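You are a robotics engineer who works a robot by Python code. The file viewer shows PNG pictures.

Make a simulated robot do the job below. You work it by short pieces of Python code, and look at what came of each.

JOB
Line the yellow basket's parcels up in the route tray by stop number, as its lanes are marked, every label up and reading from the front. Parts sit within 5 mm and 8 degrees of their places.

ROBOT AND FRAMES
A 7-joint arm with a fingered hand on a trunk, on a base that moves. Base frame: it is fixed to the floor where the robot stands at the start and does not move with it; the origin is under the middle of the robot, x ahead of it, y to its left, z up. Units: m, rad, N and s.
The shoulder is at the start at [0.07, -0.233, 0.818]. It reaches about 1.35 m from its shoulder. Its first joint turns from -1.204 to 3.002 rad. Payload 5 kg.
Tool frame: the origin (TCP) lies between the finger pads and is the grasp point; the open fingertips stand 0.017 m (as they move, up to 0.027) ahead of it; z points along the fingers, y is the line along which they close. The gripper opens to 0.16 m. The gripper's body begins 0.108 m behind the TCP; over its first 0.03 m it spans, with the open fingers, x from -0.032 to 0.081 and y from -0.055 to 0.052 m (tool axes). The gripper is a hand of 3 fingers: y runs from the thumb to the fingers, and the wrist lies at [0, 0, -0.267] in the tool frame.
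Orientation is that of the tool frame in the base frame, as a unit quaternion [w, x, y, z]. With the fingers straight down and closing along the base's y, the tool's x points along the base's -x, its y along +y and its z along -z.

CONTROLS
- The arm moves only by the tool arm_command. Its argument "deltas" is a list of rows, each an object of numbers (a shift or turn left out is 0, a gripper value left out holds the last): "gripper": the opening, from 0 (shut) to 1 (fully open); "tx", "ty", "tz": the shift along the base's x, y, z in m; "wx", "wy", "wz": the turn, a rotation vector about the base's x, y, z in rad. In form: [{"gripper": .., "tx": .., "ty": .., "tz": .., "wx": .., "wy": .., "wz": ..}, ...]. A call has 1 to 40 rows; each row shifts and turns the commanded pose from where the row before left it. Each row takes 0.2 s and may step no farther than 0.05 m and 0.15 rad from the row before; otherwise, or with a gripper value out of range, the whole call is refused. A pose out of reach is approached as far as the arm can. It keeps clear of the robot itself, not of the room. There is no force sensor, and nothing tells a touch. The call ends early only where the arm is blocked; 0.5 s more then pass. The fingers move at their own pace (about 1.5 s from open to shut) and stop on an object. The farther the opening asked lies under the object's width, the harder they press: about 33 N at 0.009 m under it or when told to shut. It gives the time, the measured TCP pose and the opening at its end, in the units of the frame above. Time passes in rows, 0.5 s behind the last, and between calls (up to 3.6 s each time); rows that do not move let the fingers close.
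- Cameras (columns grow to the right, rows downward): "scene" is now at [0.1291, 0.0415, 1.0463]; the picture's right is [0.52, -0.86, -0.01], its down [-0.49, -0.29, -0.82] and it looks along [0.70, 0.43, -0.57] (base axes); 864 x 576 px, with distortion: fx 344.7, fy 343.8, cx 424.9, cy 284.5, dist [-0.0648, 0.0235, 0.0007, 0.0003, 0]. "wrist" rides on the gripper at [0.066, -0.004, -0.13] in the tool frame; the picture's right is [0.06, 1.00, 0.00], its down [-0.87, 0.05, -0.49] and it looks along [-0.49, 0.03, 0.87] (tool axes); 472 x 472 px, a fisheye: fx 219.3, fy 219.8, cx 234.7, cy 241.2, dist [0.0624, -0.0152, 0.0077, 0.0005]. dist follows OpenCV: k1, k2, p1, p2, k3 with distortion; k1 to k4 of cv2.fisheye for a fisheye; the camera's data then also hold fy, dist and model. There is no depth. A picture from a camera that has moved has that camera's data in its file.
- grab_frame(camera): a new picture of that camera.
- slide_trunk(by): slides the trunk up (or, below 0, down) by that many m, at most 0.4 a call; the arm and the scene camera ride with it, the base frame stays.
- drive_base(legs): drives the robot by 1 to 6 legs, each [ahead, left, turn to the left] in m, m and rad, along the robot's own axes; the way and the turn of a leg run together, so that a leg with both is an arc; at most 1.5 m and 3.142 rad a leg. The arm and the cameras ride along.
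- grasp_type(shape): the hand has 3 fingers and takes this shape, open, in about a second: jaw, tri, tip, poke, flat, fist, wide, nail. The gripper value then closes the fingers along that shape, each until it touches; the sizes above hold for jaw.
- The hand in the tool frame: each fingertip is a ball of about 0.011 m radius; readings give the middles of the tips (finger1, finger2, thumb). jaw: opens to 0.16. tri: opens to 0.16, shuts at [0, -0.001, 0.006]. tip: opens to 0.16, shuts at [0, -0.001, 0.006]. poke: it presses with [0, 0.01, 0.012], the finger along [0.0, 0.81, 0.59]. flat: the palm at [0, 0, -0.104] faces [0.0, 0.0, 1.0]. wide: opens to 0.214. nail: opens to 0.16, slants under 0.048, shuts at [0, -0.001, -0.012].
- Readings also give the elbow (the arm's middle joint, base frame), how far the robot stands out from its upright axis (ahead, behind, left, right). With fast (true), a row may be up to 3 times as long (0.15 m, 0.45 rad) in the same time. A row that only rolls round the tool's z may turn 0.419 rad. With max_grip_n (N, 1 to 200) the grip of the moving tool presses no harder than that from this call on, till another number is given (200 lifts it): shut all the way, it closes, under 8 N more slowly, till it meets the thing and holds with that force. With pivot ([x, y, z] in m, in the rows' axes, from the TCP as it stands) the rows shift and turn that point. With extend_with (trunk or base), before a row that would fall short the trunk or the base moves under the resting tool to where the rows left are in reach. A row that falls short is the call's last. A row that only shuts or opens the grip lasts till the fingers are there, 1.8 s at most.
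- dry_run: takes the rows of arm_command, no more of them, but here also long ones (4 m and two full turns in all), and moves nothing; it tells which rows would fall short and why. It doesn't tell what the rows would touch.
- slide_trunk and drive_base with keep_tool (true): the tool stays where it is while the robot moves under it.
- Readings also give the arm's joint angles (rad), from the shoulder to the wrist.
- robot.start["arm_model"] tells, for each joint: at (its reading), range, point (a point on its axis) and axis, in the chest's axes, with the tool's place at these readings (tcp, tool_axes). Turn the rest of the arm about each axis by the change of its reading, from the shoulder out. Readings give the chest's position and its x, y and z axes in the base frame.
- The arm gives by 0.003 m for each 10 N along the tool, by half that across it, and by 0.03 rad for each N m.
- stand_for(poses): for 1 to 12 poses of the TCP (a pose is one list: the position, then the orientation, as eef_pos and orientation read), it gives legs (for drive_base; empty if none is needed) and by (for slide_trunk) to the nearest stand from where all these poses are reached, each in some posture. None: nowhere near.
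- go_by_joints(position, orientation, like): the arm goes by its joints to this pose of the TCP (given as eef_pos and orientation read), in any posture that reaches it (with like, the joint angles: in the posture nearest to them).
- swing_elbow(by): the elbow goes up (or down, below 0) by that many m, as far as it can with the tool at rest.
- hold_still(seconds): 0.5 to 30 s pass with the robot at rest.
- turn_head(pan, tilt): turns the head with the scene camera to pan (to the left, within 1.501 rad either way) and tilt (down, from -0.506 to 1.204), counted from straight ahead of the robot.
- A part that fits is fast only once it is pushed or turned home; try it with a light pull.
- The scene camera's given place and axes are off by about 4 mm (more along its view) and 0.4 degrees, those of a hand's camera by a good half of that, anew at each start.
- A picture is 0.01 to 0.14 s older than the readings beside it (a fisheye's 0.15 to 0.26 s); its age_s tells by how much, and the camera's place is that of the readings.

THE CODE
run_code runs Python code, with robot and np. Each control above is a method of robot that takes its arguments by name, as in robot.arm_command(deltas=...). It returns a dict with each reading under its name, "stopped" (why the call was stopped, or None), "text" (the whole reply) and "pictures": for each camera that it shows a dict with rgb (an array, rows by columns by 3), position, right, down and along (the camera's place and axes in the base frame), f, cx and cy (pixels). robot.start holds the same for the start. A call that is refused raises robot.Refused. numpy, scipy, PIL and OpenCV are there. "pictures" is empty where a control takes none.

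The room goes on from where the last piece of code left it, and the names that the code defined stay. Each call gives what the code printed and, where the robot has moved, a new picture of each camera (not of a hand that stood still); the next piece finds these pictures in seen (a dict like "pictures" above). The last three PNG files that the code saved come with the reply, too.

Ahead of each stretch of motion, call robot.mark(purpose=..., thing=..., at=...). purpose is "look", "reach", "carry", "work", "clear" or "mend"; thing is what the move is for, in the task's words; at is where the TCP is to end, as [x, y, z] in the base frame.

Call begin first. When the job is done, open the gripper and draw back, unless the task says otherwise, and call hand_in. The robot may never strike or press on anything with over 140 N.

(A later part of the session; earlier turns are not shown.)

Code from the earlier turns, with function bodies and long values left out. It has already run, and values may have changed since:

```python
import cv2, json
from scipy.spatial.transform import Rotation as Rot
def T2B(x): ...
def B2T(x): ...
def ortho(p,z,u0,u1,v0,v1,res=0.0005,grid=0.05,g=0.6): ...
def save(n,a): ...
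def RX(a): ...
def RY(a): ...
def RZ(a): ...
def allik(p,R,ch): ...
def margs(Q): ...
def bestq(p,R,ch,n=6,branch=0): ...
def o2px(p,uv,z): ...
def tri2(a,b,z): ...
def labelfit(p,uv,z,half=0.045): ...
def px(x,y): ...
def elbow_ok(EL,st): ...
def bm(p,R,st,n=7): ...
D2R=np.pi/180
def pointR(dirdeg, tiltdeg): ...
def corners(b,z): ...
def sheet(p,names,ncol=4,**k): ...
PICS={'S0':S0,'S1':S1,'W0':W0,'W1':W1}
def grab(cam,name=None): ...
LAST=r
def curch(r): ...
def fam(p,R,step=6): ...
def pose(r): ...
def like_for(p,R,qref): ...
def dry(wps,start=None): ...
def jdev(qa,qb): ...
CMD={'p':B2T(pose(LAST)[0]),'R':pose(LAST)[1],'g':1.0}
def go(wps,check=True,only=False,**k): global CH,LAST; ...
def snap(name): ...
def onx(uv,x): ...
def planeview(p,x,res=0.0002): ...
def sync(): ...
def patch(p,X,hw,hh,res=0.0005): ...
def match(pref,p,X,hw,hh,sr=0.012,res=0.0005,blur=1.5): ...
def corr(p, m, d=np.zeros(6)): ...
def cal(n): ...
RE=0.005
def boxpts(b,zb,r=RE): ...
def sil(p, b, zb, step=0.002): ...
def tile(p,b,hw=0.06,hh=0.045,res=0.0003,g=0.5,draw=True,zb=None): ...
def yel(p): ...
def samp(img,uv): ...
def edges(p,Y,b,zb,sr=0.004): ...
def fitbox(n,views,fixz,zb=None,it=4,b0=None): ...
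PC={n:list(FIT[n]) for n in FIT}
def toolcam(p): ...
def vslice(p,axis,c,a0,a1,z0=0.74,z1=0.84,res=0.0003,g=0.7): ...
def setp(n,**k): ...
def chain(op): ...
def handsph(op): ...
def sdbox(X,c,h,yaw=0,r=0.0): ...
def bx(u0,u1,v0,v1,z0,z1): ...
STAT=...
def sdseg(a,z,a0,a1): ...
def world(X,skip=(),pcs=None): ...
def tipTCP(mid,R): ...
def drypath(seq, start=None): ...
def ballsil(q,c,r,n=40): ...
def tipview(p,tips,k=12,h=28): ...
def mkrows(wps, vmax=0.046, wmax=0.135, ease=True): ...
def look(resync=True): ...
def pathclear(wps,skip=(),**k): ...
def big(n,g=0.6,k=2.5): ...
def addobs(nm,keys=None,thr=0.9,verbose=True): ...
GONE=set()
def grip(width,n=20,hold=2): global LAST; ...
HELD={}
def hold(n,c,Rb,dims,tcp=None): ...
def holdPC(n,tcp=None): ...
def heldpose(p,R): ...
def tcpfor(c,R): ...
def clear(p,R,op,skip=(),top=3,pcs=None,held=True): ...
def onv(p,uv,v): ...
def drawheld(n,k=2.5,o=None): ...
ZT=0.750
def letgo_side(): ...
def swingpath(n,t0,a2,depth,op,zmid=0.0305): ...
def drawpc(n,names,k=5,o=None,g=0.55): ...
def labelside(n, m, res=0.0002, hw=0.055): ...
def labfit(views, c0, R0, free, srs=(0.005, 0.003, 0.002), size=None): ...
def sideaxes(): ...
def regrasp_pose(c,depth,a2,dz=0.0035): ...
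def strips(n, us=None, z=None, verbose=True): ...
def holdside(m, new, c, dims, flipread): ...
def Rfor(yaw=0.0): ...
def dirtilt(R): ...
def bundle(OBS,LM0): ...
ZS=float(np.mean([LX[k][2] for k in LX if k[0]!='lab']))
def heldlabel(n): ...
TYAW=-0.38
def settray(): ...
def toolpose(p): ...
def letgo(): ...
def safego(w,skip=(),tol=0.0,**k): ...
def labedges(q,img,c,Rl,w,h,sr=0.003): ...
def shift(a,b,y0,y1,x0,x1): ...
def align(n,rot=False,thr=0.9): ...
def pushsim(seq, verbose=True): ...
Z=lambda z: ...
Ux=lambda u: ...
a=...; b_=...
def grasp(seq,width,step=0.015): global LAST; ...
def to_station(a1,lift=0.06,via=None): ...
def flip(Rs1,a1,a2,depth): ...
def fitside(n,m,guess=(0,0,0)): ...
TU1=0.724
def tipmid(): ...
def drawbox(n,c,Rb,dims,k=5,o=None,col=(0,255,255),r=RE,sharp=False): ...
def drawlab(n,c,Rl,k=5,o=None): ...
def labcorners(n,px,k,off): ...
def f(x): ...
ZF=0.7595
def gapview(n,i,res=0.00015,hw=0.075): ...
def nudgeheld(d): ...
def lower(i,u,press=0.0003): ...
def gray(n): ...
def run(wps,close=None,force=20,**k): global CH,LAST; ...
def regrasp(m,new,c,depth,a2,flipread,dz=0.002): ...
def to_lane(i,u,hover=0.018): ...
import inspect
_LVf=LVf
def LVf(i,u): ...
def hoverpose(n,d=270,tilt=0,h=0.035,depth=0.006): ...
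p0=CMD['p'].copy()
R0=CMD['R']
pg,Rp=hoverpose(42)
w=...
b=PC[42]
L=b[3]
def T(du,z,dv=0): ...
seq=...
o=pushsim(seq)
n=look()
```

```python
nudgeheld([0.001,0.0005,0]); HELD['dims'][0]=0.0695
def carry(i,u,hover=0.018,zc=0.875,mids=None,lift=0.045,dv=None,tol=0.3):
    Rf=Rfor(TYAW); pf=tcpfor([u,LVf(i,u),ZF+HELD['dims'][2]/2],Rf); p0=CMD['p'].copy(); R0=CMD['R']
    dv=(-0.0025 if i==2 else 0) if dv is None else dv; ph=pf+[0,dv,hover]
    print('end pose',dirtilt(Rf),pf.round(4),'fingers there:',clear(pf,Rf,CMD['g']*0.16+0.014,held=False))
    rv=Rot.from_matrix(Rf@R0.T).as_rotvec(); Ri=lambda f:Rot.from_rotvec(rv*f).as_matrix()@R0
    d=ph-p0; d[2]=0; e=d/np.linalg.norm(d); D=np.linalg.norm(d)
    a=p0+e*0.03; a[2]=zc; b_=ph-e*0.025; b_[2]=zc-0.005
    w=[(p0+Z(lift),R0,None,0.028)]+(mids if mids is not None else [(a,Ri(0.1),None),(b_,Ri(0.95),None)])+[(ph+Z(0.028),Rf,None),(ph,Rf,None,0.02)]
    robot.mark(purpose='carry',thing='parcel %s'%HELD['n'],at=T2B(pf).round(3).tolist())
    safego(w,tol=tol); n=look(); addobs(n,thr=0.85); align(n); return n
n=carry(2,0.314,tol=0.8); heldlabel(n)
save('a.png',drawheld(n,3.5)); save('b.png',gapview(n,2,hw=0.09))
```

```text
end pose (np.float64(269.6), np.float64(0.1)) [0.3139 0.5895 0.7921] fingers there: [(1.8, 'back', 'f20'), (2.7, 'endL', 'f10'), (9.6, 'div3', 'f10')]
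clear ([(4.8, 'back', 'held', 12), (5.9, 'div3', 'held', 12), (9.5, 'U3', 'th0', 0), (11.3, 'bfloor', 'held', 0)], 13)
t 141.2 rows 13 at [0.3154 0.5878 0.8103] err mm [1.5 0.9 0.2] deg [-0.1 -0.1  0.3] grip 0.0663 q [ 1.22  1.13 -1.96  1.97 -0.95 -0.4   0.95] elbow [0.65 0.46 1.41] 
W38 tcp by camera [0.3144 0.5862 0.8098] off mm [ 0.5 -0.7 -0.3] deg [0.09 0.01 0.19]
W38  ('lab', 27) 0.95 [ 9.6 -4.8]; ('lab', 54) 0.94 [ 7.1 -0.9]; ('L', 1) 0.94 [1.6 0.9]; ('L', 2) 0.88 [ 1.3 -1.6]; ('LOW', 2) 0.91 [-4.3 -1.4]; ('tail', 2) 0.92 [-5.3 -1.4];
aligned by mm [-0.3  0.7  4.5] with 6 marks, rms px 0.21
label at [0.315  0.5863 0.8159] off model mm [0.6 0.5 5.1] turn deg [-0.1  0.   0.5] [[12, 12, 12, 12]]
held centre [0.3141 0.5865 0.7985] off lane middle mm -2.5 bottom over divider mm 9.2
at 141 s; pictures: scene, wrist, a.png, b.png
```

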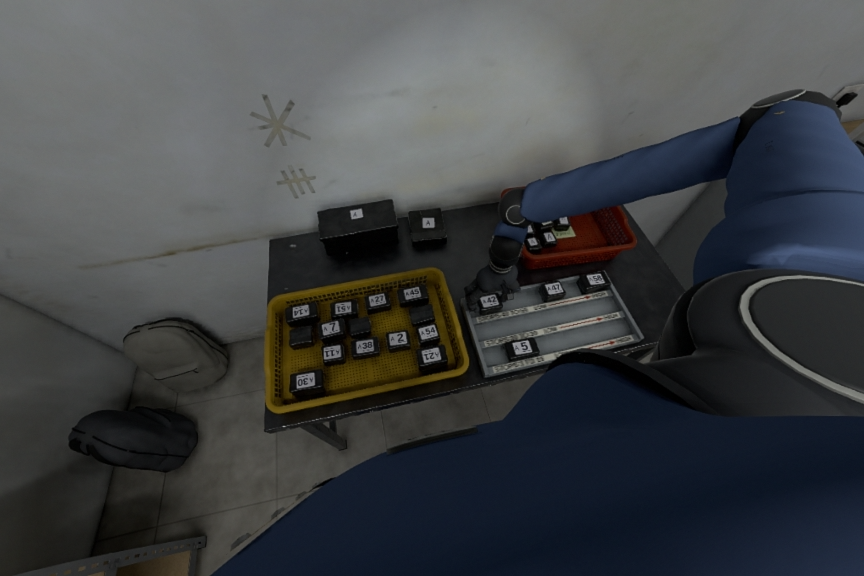

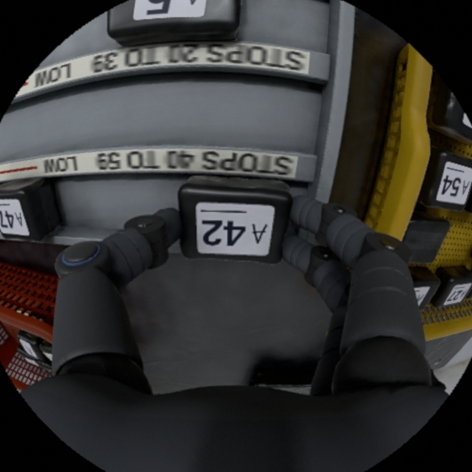

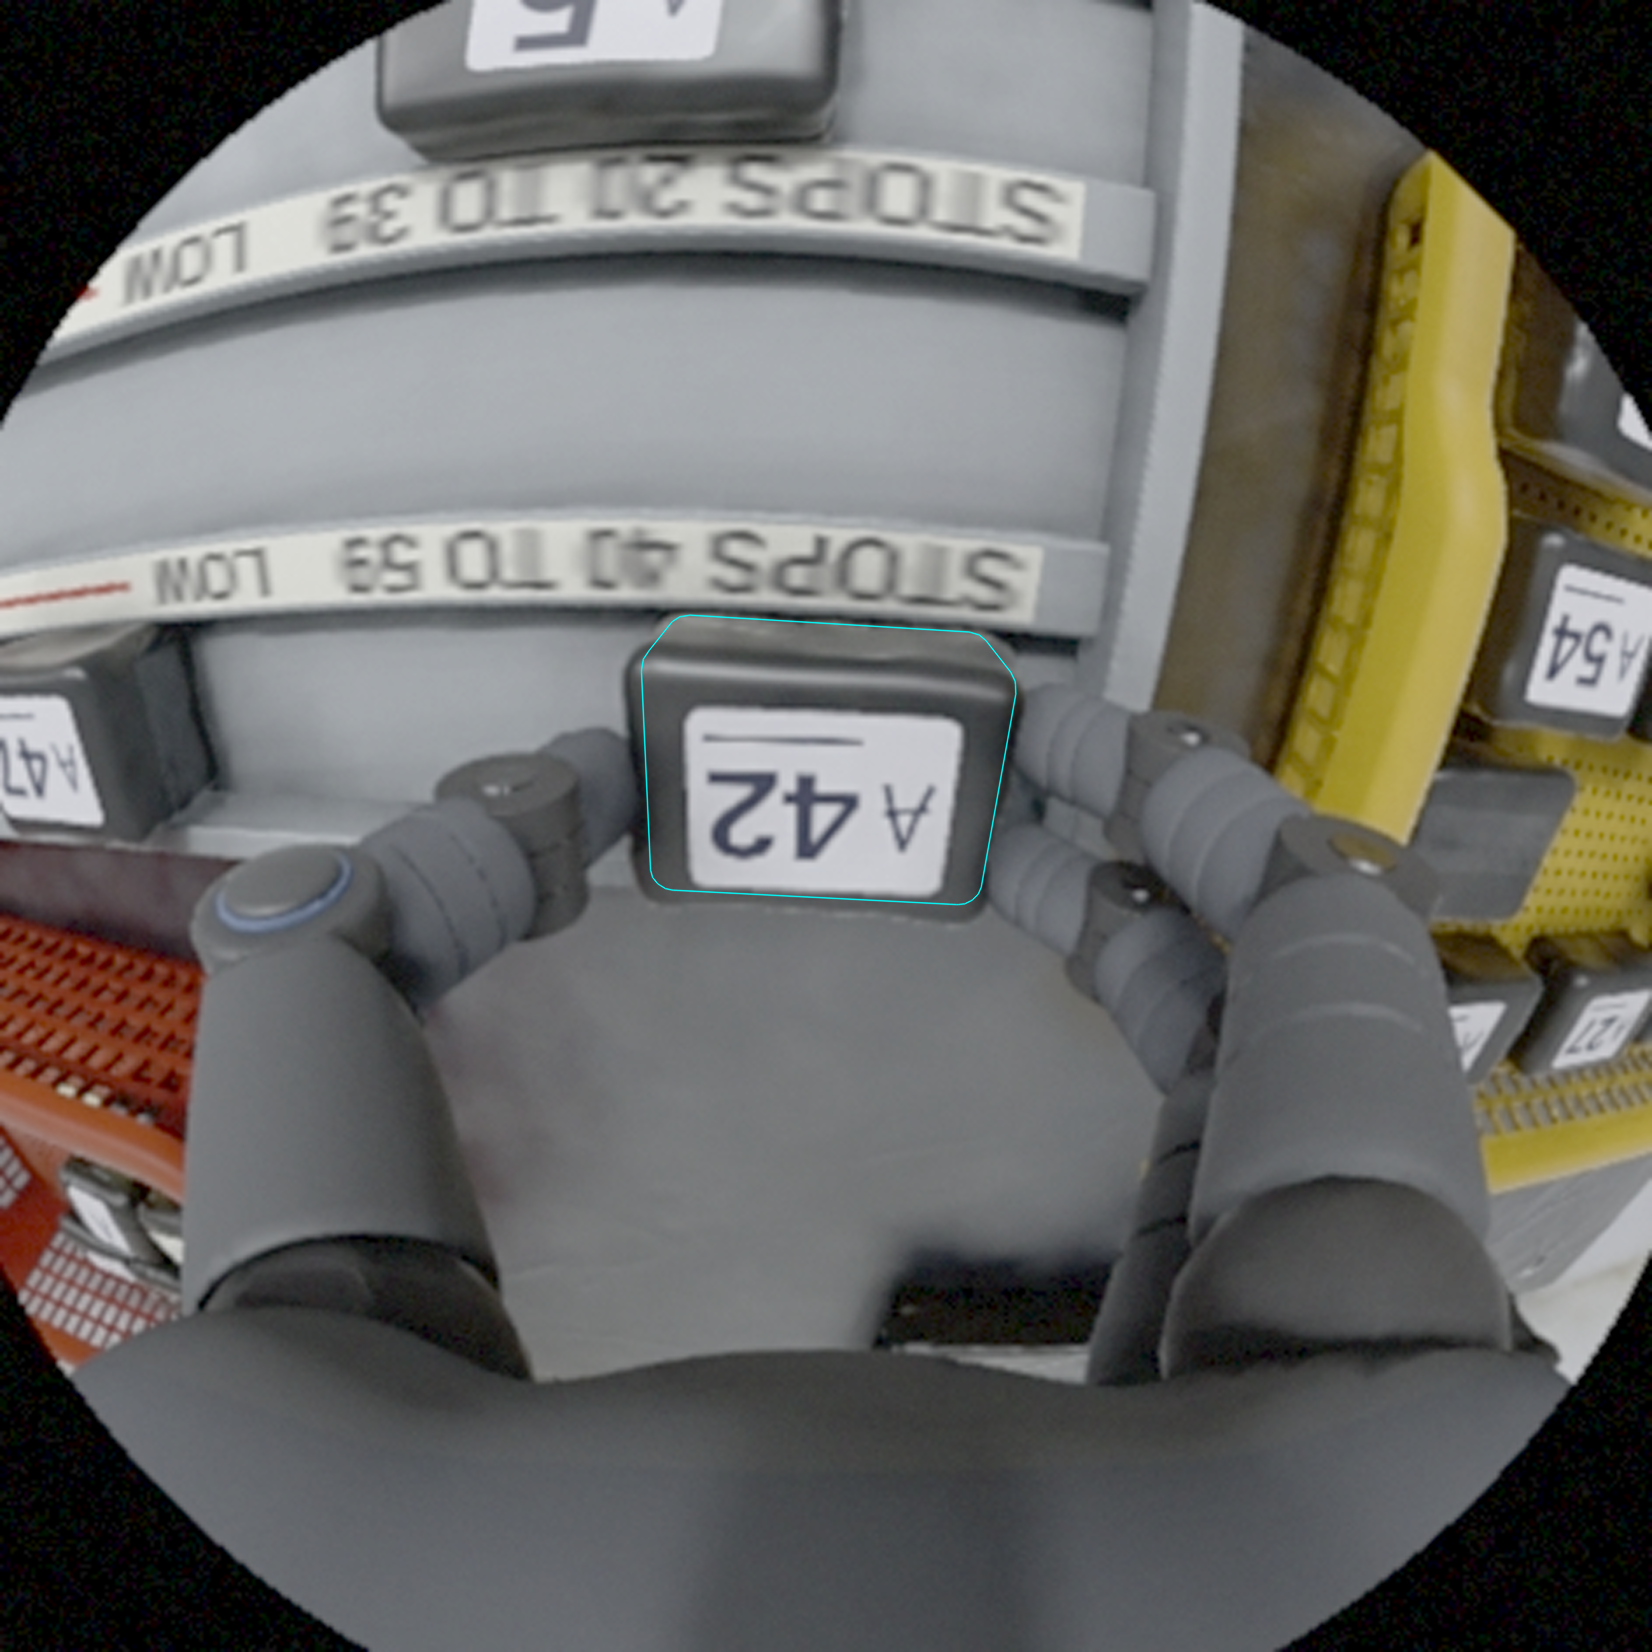

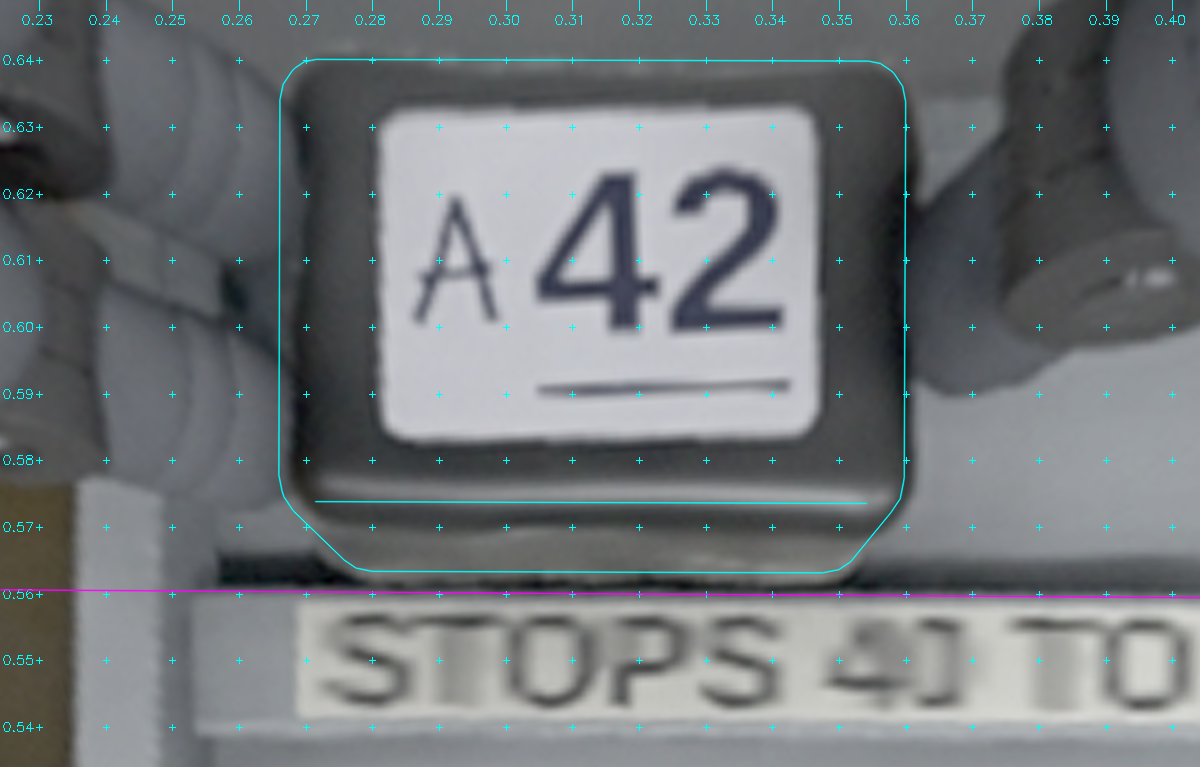

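```python
TU0=0.2533
def settray():
    dv=_LVf(0,0.49)-0.426
    STAT.update({'trayfloor':bx(TU0-0.011,TU1+0.011,0.3745+dv,0.627+dv,ZT,ZF),'div1':bx(TU0,TU1,0.3745+dv,0.397+dv,ZF,ZS),'div2':bx(TU0,TU1,0.455+dv,0.477+dv,ZF,ZS),'div3':bx(TU0,TU1,0.535+dv,0.557+dv,ZF,ZS),
    'back':bx(TU0-0.011,TU1+0.011,0.615+dv,0.627+dv,ZF,0.7843),'endL':bx(TU0-0.012,TU0,0.3745+dv,0.627+dv,ZF,0.7843),'endR':bx(TU1,TU1+0.012,0.3745+dv,0.627+dv,ZF,0.7843)})
settray(); nudgeheld([0.0007,-0.0004,0])
lower(2,0.3195,press=0); n=look(); addobs(n,thr=0.85); align(n); heldlabel(n)
save('b.png',gapview(n,2,hw=0.09))
```

```text
to go mm [  4.7   2.9 -22.2]
([(-0.0, 'trayfloor', 'held', 3), (1.1, 'back', 'f20', 3), (3.7, 'div3', 'held', 2), (6.0, 'endL', 'f10', 3)], 4)
t 142.5 rows 5 at [0.3195 0.5907 0.7914] grip 0.0663 tips [[15.0, 44.2, 5.6], [-15.0, 43.9, 5.9], [-0.6, -44.6, 5.0]] q [ 1.2   1.11 -1.98  1.93 -0.91 -0.39  0.93] 
W39 tcp by camera [0.3181 0.5917 0.7917] off mm [-0.7  1.9 -0.4] deg [ 0.11  0.08 -0.2 ]
W39  ('L', 1) 0.89 [-0.7  2.8]; ('LOW', 2) 0.91 [-1.2  2.6]; ('tail', 2) 0.92 [-1.7  2.6];
aligned by mm [ 0.9 -2.5  0.4] with 3 marks, rms px 0.11
label at [0.3199 0.5885 0.7937] off model mm [ 1.1 -2.3  1. ] turn deg [-0.1  0.   0. ] [[12, 12, 12, 12]]
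held centre [0.3197 0.5884 0.7763] off lane middle mm -0.6 bottom over divider mm -13.0
at 143 s; pictures: scene, wrist, b.png
```

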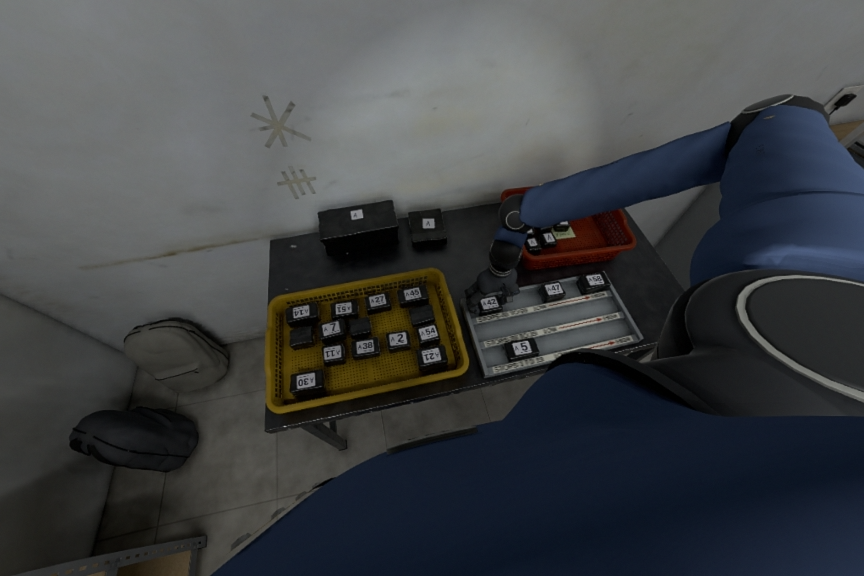

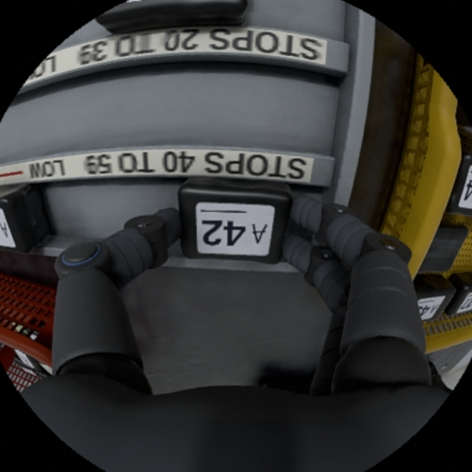

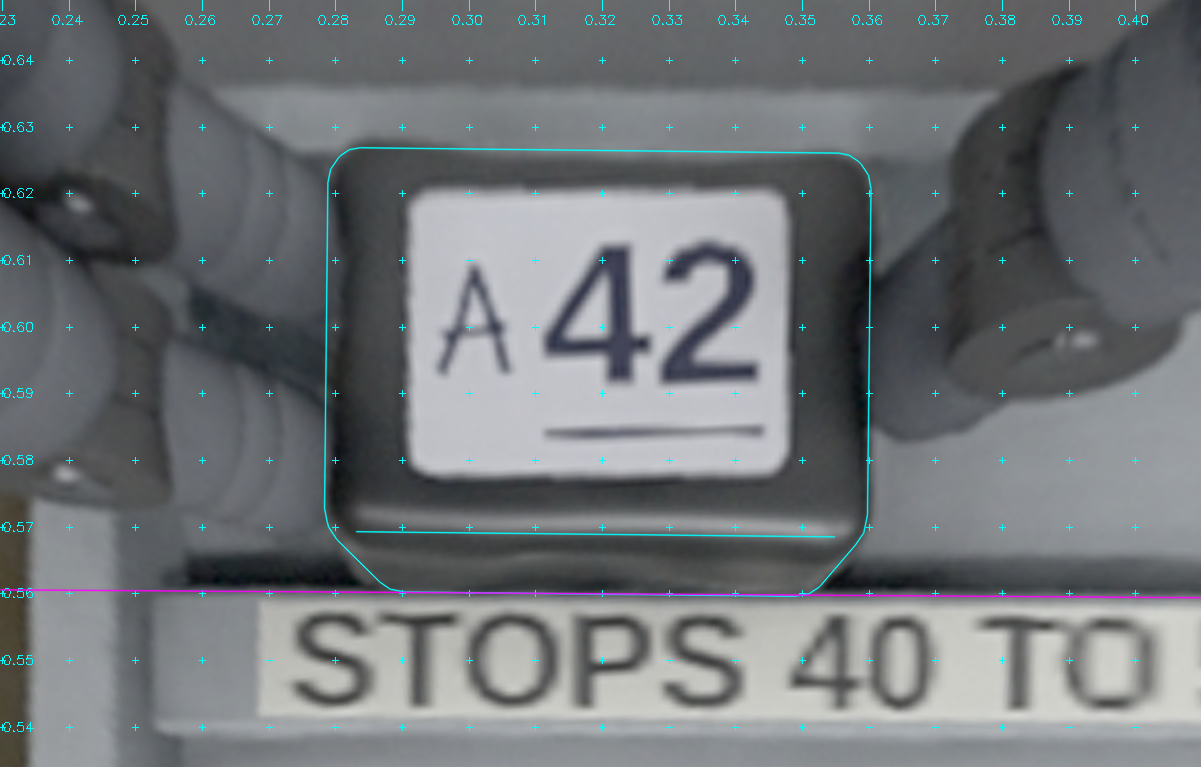

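```python
def rollv(R,deg): return Rot.from_rotvec(T2B([0,1,0])*deg*D2R).as_matrix()@R
def pushplan(n,target,op,p0,R0,up=0.006,roll=6):
    # slide parcel n along u to target with the trailing finger; the leading one is raised
    sg=np.sign(target-PC[n][0]); R1=rollv(R0,-sg*roll); p1=p0+Z(up); d=target-PC[n][0]+sg*0.003
    for it in range(3):
        seq=[(p0,R0,op),(p1,R1,op),(p1+Ux(d),R1,op)]; o=pushsim(seq,verbose=(it==2))
        if it<2: d+=target-o[n][0]
    print({k:round(o[k][0],4) for k in o if abs(o[k][0]-PC[k][0])>1e-5}); return seq,o
H0=dict(HELD); L=HELD['dims'][0]; p0=CMD['p'].copy(); R0=CMD['R']; letgo(); op=L+0.007
seq,o=pushplan(42,TU0+0.002+L/2,op,p0,R0)
pg,Rp=hoverpose(45); p2,R2=seq[-1][:2]
sv=dict(CMD); svp={k:list(v) for k,v in PC.items()}; CMD.update(p=p2,R=R2,g=op/0.16); PC[42][0]=o[42][0]
w=[(p2+[0.001,0,0.03],R2,None,0.025),(p2+[-0.04,0.02,0.07],rollv(R0,3),0.085),(pg+[0.02,-0.008,0.075],Rp,0.1),(pg+Z(0.032),Rp,None,0.025)]
print(pathclear(w)); CMD.update(sv); PC.update(svp)
```

```text
leg (1, 42, 'th') pushed -29.6 mm, steepest contact 0 deg, leg dz 0 mm
  static {'back': (np.float64(1.9), 'f20', 0), 'endL': (np.float64(2.1), 'f20', 1)}
{42: np.float64(0.2901)}
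([(1.3, 42, 'th0', 0), (9.6, 'hanR', 'f11', 0), (9.7, 'endL', 'f20', 0), (13.3, 'back', 'f20', 0)], 10)
at 143 s; pictures: none, as the robot has not moved
```

```python
robot.mark(purpose='work',thing='parcel 42, slide to the LOW end of its lane',at=T2B(seq[-1][0]).round(3).tolist())
grip(op); run([seq[1]+(0.012,),seq[2]+(0.011,)]); PC[42][0]=o[42][0]
n=look(); addobs(n,thr=0.85); align(n); save('b.png',ortho(cal(n),0.7931,0.22,0.40,0.53,0.64,res=0.00015,grid=0.01,g=0.55))
p2=CMD['p'].copy()
w=[(p2+[0.002,0,0.035],R2,None,0.025),(p2+[-0.04,0.02,0.075],rollv(R0,3),0.085),(pg+[0.02,-0.008,0.078],Rp,0.1),(pg+Z(0.032),Rp,None,0.025)]
robot.mark(purpose='reach',thing='parcel 45',at=T2B(pg).round(3).tolist())
safego(w,tol=1); n=look(); addobs(n); align(n)
save('a.png',drawpc(n,[45,'U3',27],k=3.5)); save('c.png',ortho(cal(n),0.7906,0.0,0.22,0.57,0.75,res=0.00018,grid=0.01,g=0.5))
```

```text
t 143.6 grip 0.0763 tips [[0.0148, 0.0493, 0.0059], [-0.0144, 0.0489, 0.0064], [0.0008, -0.0496, 0.0048]] 
t 144.9 rows 4 at [0.2932 0.5906 0.7964] grip 0.0704 tips [[14.6, 39.0, 5.2], [-15.8, 40.2, 5.5], [0.1, -51.3, 4.5]] q [ 1.18  1.13 -1.95  1.94 -0.84 -0.34  0.89] 
W40 tcp by camera [0.2933 0.589  0.7975] off mm [ 5.6 -0.2 -0.5] deg [-0.21 -0.22 -0.22]
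W40  ('lab', 27) 0.92 [-2.6  1.6]; ('lab', 54) 0.94 [-1.5 -0. ]; ('L', 1) 0.89 [ 0.3 -0.4];
aligned by mm [-0.4  0.1 -1. ] with 3 marks, rms px 0.09
clear ([(6.4, 42, 'th0', 0), (9.1, 'endL', 'f20', 0), (12.6, 'back', 'f20', 0), (14.8, 'hanR', 'f11', 0)], 11)
t 148.3 rows 11 at [0.0906 0.6773 0.8204] err mm [-4.6  0.6 -2. ] deg [-0.1  0.1  0.2] grip 0.0981 q [ 1.26  0.71 -1.89  1.78 -1.1  -0.34  1.2 ] elbow [0.46 0.6  1.38] 
W41 tcp by camera [0.0899 0.677  0.8201] off mm [-5.3  0.4 -2.2] deg [0.1  0.24 0.22]
W41  ('lab', 51) 0.95 [-2.2  0.5]; ('lab', 45) 0.94 [-0.   0.3]; ('lab', 2) 0.94 [-0.3 -0.5];
aligned by mm [-0.   0.1 -1. ] with 3 marks, rms px 0.16
at 148 s; pictures: scene, wrist, b.png, a.png, c.png
```

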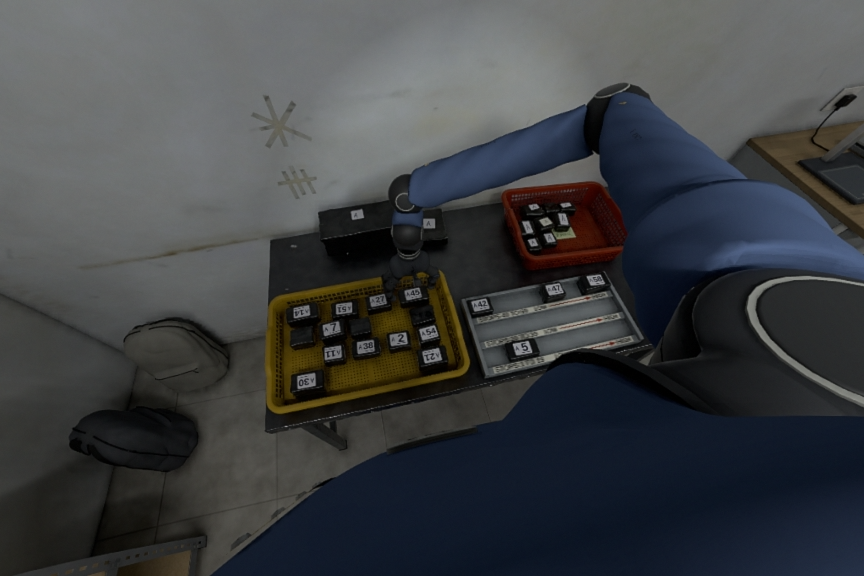

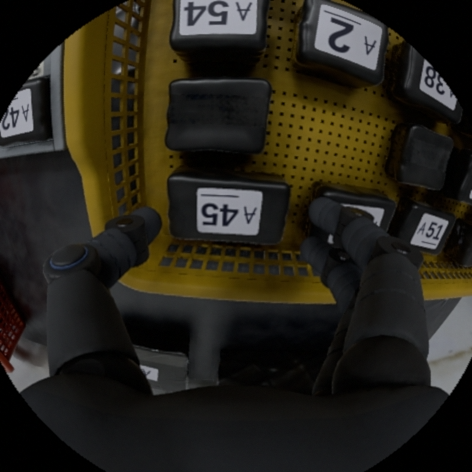

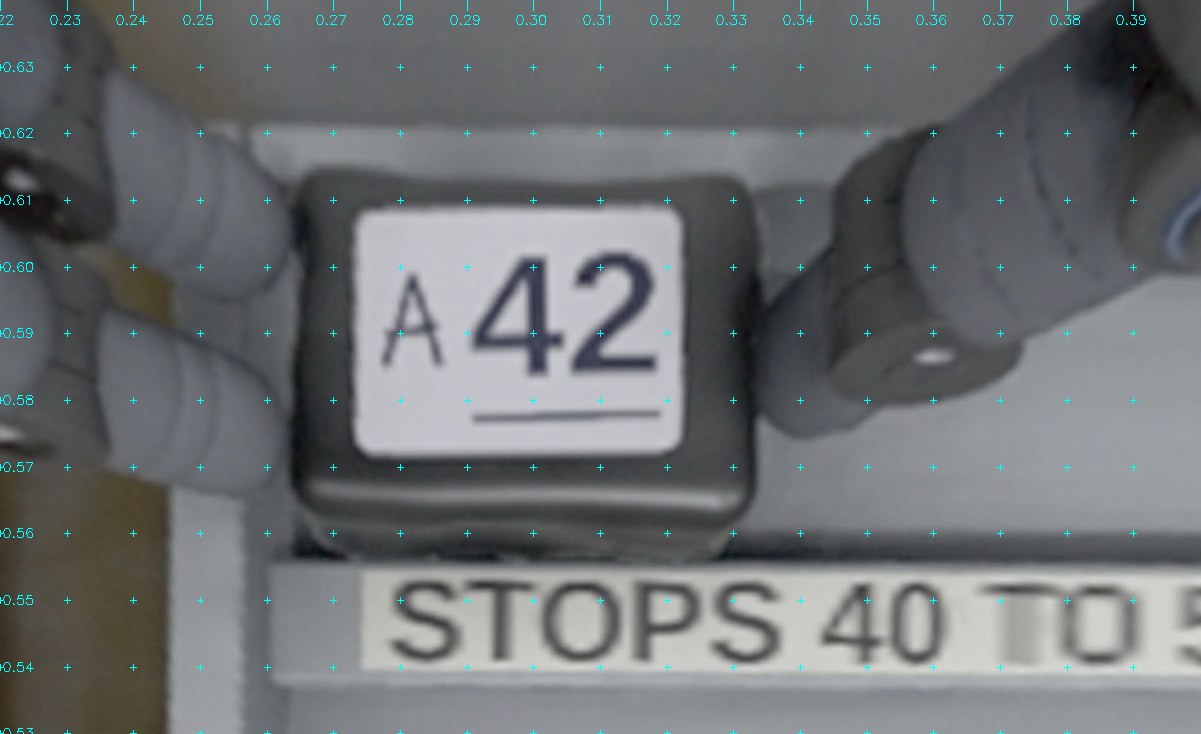

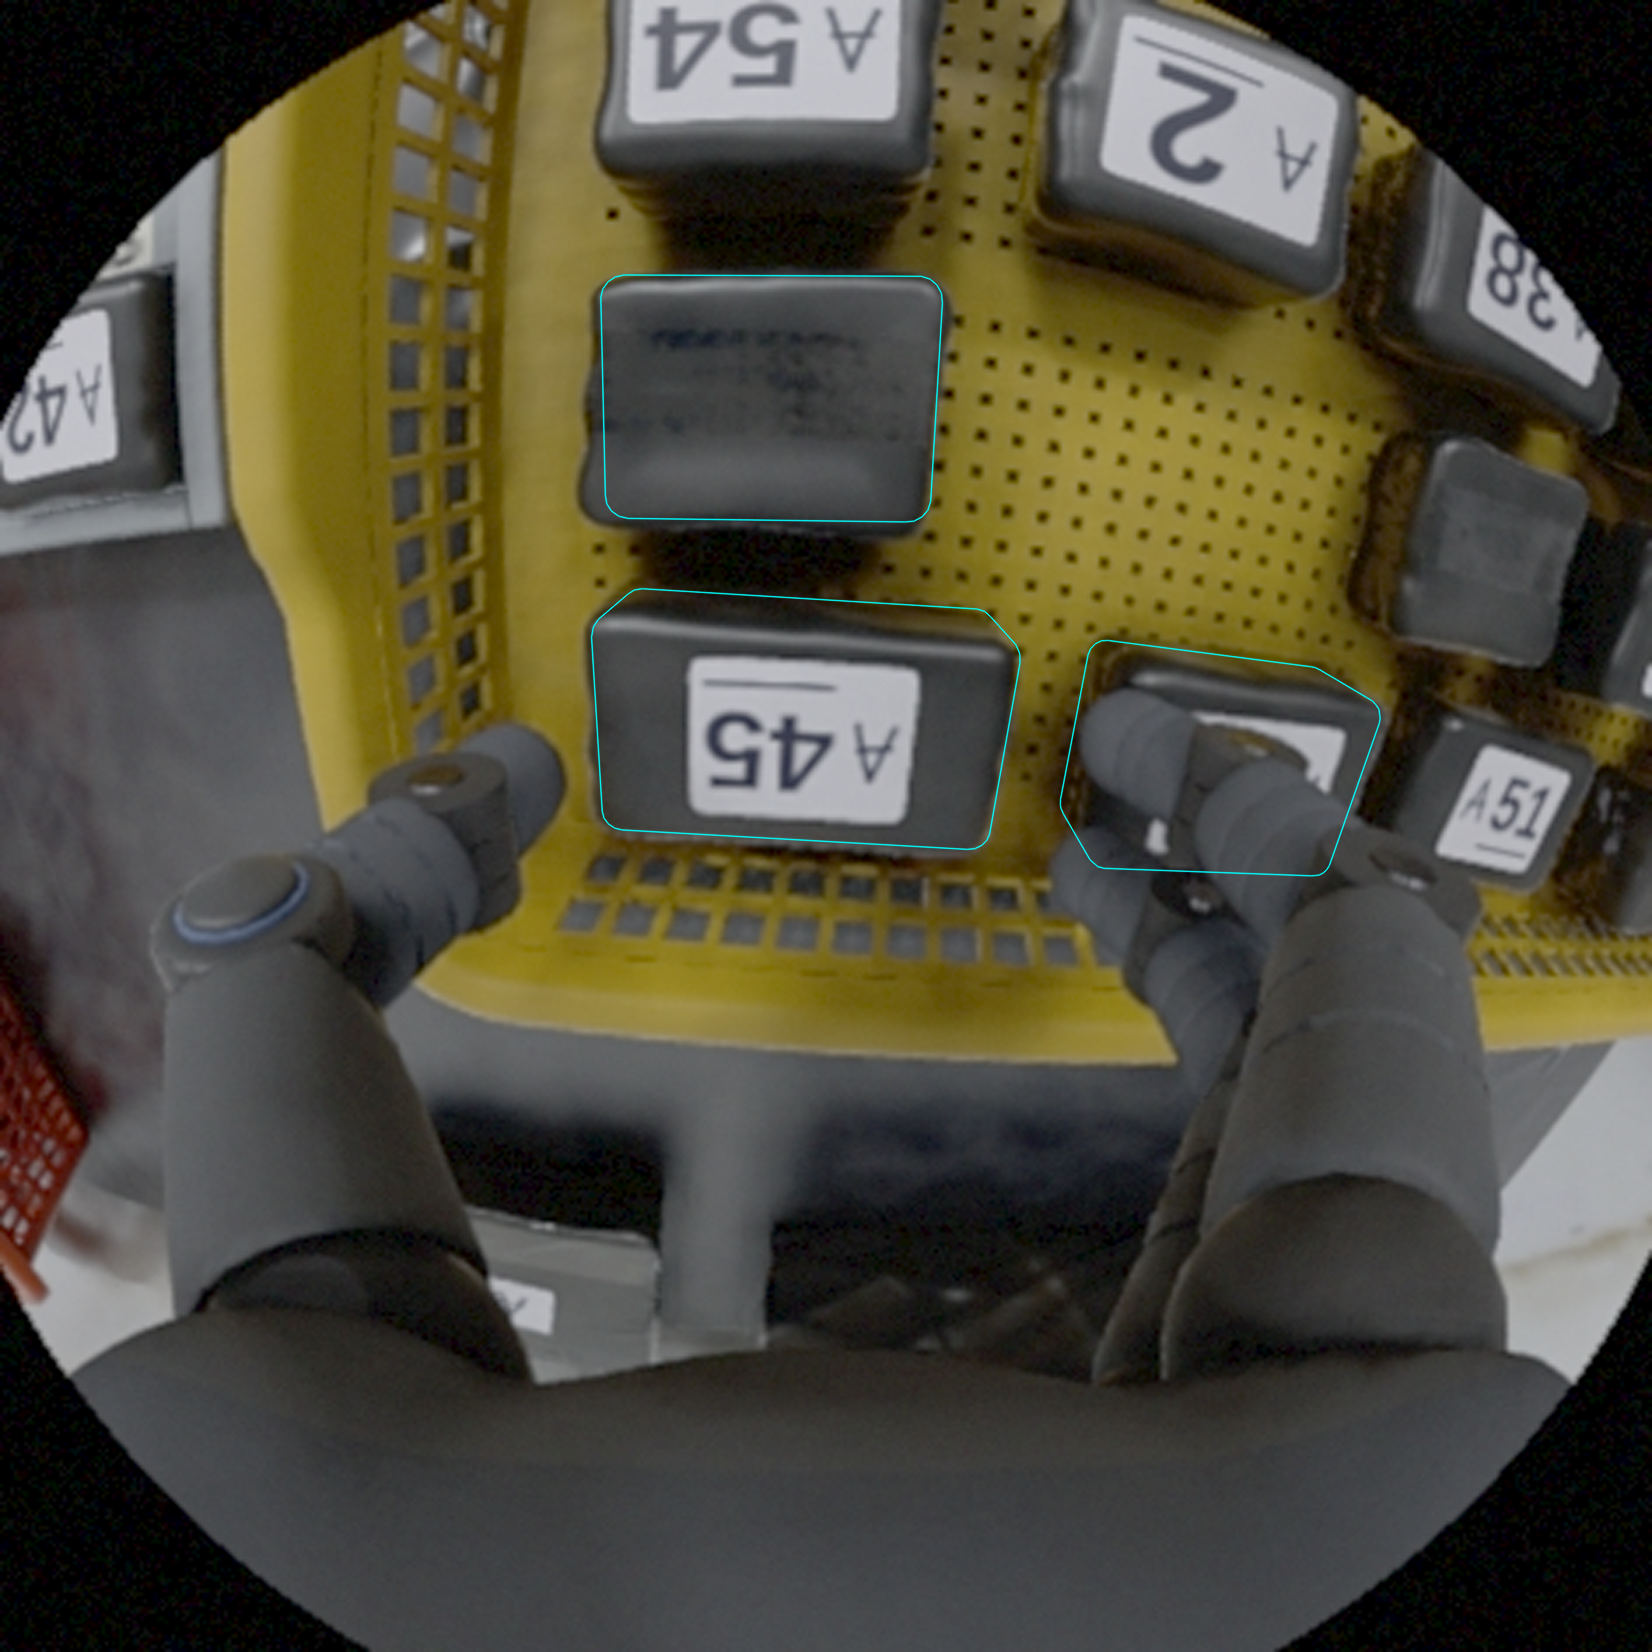

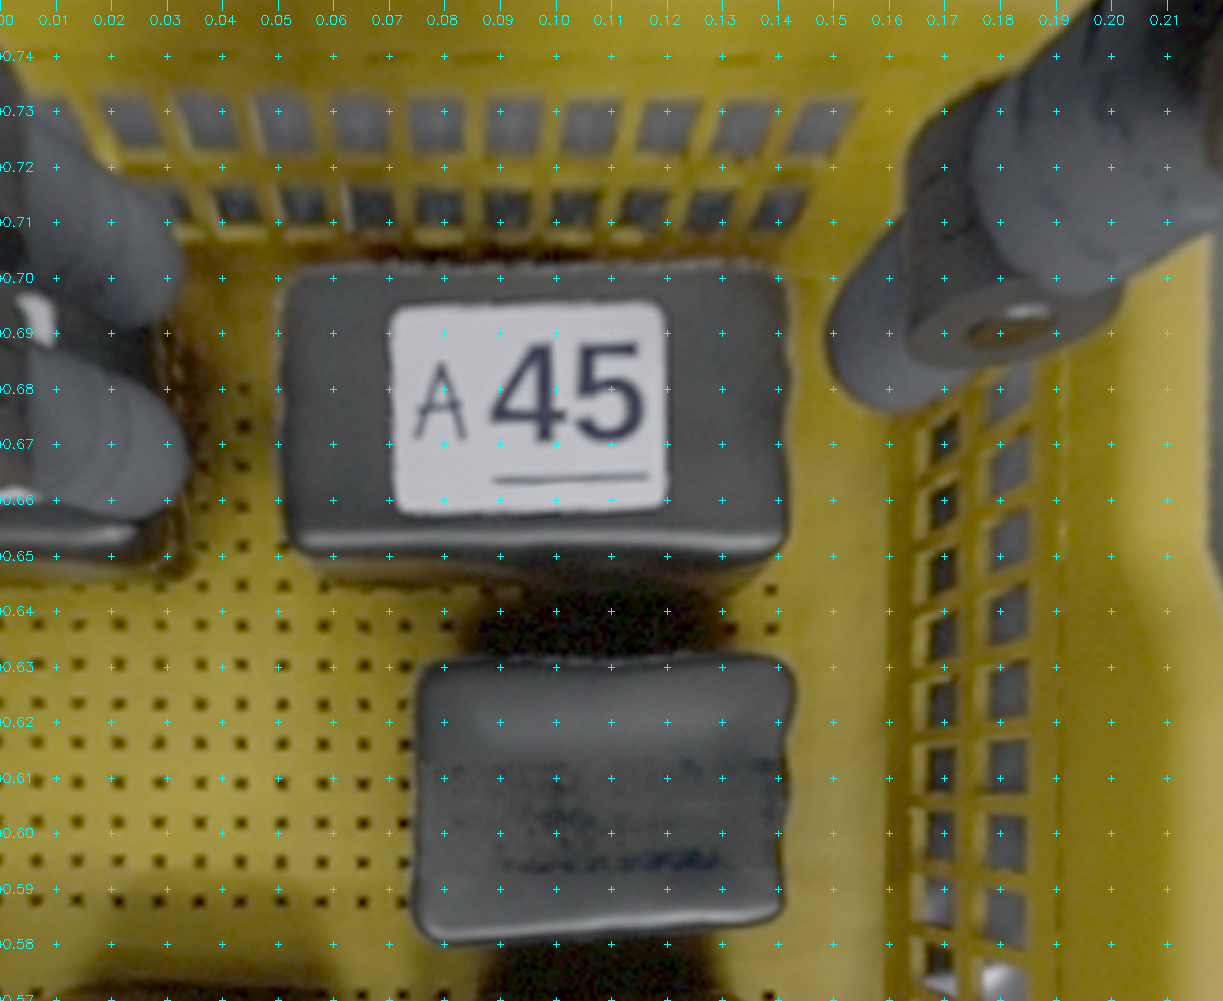

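```python
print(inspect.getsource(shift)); p=grab('scene','S41')
print(PICS['S40']['position'],p['position'])
for nm,bb in dict(trayL=(295,380,462,505),strip=(300,345,500,590),basket=(360,412,270,340),wall=(100,200,240,320),red=(185,230,505,560)).items(): print(nm,shift('S40','S41',*bb))
a=ortho(cal('S40'),ZS,0.2,0.76,0.36,0.66,res=0.0005,grid=0.05); b_=ortho(cal('S41'),ZS,0.2,0.76,0.36,0.66,res=0.0005,grid=0.05); save('a.png',np.vstack([a,b_]))
```

```text
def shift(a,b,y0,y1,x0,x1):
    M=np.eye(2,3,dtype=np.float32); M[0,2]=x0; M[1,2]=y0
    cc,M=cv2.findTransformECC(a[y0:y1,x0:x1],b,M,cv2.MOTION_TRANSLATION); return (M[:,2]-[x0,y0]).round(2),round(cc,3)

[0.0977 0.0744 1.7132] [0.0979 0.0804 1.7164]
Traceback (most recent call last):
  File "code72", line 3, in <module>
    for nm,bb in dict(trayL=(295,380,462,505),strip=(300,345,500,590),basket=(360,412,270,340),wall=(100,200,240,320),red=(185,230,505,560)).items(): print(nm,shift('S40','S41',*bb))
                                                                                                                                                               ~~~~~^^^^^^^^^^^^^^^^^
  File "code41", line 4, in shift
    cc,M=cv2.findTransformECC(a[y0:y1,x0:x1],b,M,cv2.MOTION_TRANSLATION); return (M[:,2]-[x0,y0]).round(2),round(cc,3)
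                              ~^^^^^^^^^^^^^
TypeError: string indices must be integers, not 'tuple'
at 148 s; pictures: none, as the robot has not moved
```

```python
G_=lambda n:cv2.GaussianBlur(PICS[n]['rgb'].astype(np.float32).mean(2),(0,0),0.8)
def cmp(a,b):
    for nm,bb in dict(trayL=(325,380,462,505),strip=(305,345,500,590),basket=(360,412,270,340),bigA=(195,258,315,400),red=(185,230,505,560)).items():
        try: print(nm,shift(G_(a),G_(b),*bb),end='; ')
        except Exception as e: print(nm,'-',end='; ')
    print()
cmp('S40','S41')
a=ortho(cal('S40'),ZS,0.2,0.76,0.36,0.66,res=0.0005,grid=0.05); b_=ortho(cal('S41'),ZS,0.2,0.76,0.36,0.66,res=0.0005,grid=0.05); save('a.png',np.vstack([a,b_]))
```

```text
trayL (array([1.25, 0.62]), 0.875); strip (array([-15.8 ,   5.63]), 0.242); basket (array([0.88, 0.62]), 0.996); bigA (array([0.62, 0.18]), 0.952); red (array([0.55, 0.5 ]), 0.972);
at 148 s; pictures: a.png
```

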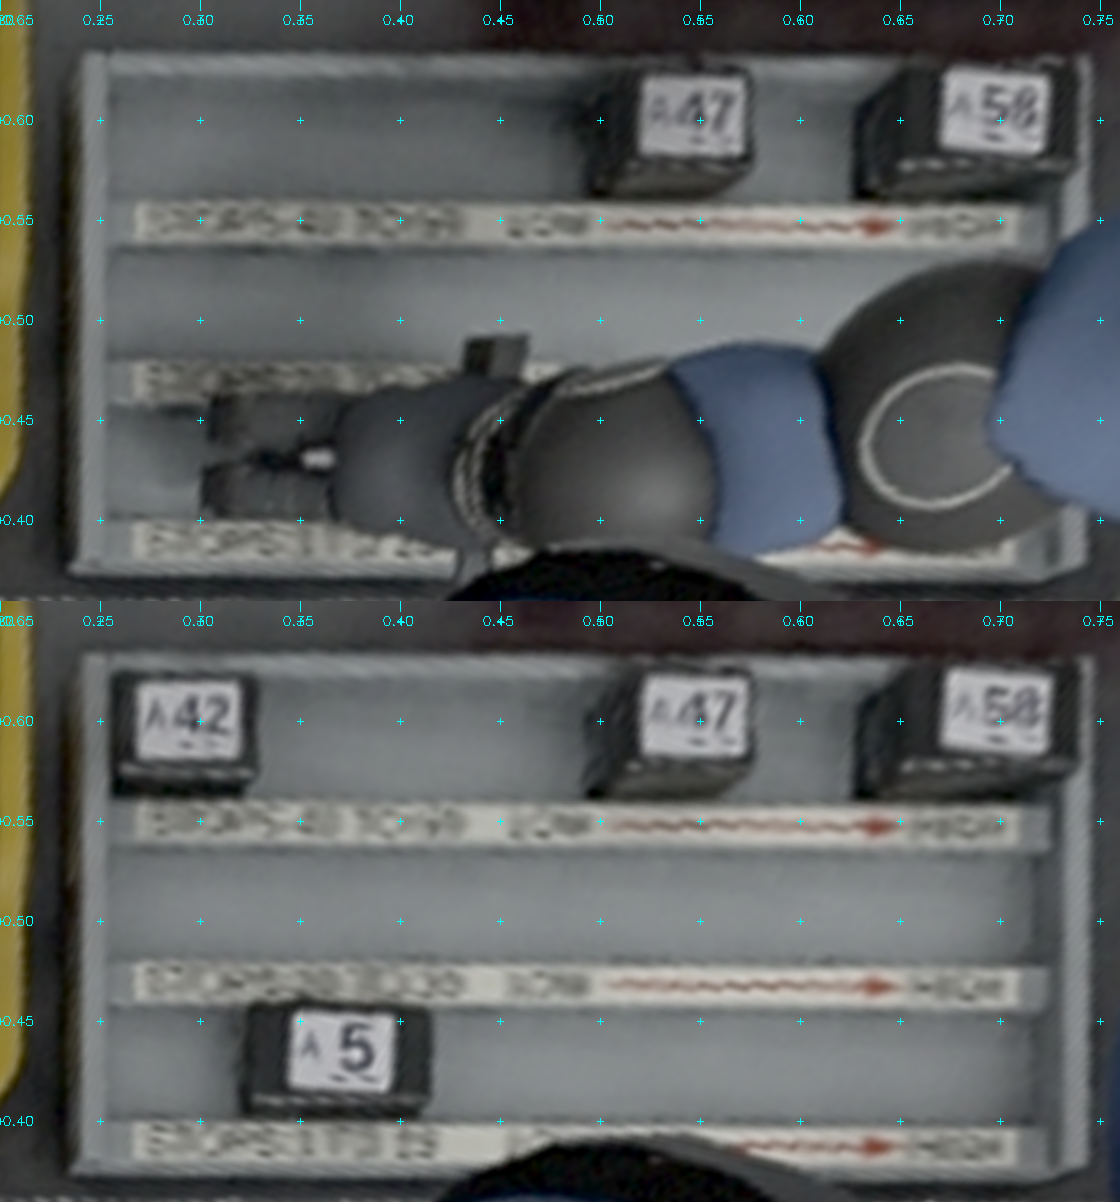

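```python
setp(42,u=0.2925); setp(45,u=0.0961,v=0.6765,L=0.0925,yaw=0.7); setp('U3',u=0.1088,v=0.6055,L=0.070,yaw=2)
# keep track of the robot's own commanded pose (sum of all rows)
IC={'p':CMD['p'].copy()}
if not hasattr(robot,'_ac'): robot._ac=robot.arm_command
def _arm(deltas,**k):
    r=robot._ac(deltas=deltas,**k); IC['p']=IC['p']+B2T(np.array([[d.get(a,0) for a in('tx','ty','tz')] for d in deltas]).sum(0)); return r
robot.arm_command=_arm
def see(contact=False,thr=0.85):
    sv=dict(CMD); n=look(); addobs(n,thr=thr); align(n); t=toolpose(n)[0]
    print('   aligned - summed rows mm',((t-IC['p'])*1000).round(1),' reading - summed rows',((B2T(pose(LAST)[0])-IC['p'])*1000).round(1),' aligned - aim',((t-sv['p'])*1000).round(1))
    if contact: CMD.update(sv)
    return n
b=PC[45]; L=b[3]; pg,Rp=hoverpose(45)
seq=[(CMD['p'],CMD['R'],CMD['g']*0.16),(pg+Z(0.02),Rp,L+0.004),(pg,Rp,L+0.004)]
o=pushsim(seq)
robot.mark(purpose='reach',thing='parcel 45',at=T2B(pg).round(3).tolist())
r=run([seq[1]+(0.02,),seq[2]+(0.008,)],close=L-0.009)
for k in o: PC[k][0]=o[k][0]
GONE.add(('lab',45)); n=see(); holdPC(45); heldlabel(n)
save('a.png',drawpc(n,[27,'U3'],k=3.5,o=drawheld(n,3.5)))
```

```text
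static {}
t 150.5 rows 7 at [0.0974 0.6786 0.7921] grip 0.0882 tips [[15.1, 54.2, 5.5], [-15.1, 55.3, 7.4], [0.3, -55.8, 4.6]] q [ 1.25  0.7  -1.92  1.74 -1.06 -0.34  1.19] 
W42 tcp by camera [0.0965 0.6771 0.7912] off mm [0.4 0.6 0.8] deg [-0.13 -0.26 -0.03]
W42  ('lab', 51) 0.95 [-0.8  0.4];
aligned by mm [ 0.1 -0.2 -0.3] with 1 marks, rms px 0.04
   aligned - summed rows mm [0.5 0.4 0.6]  reading - summed rows [1.3 2.1 1.7]  aligned - aim [0.5 0.4 0.6]
held 45 centre in tool mm [ 0.3  0.6 19.1] dims [0.0925 0.052  0.0376]
label at [0.0968 0.6764 0.7914] off model mm [ 0.8 -0.3  0.5] turn deg [ 0.2 -0.1  1.1] [[12, 12, 12, 12]]
at 151 s; pictures: scene, wrist, a.png
```

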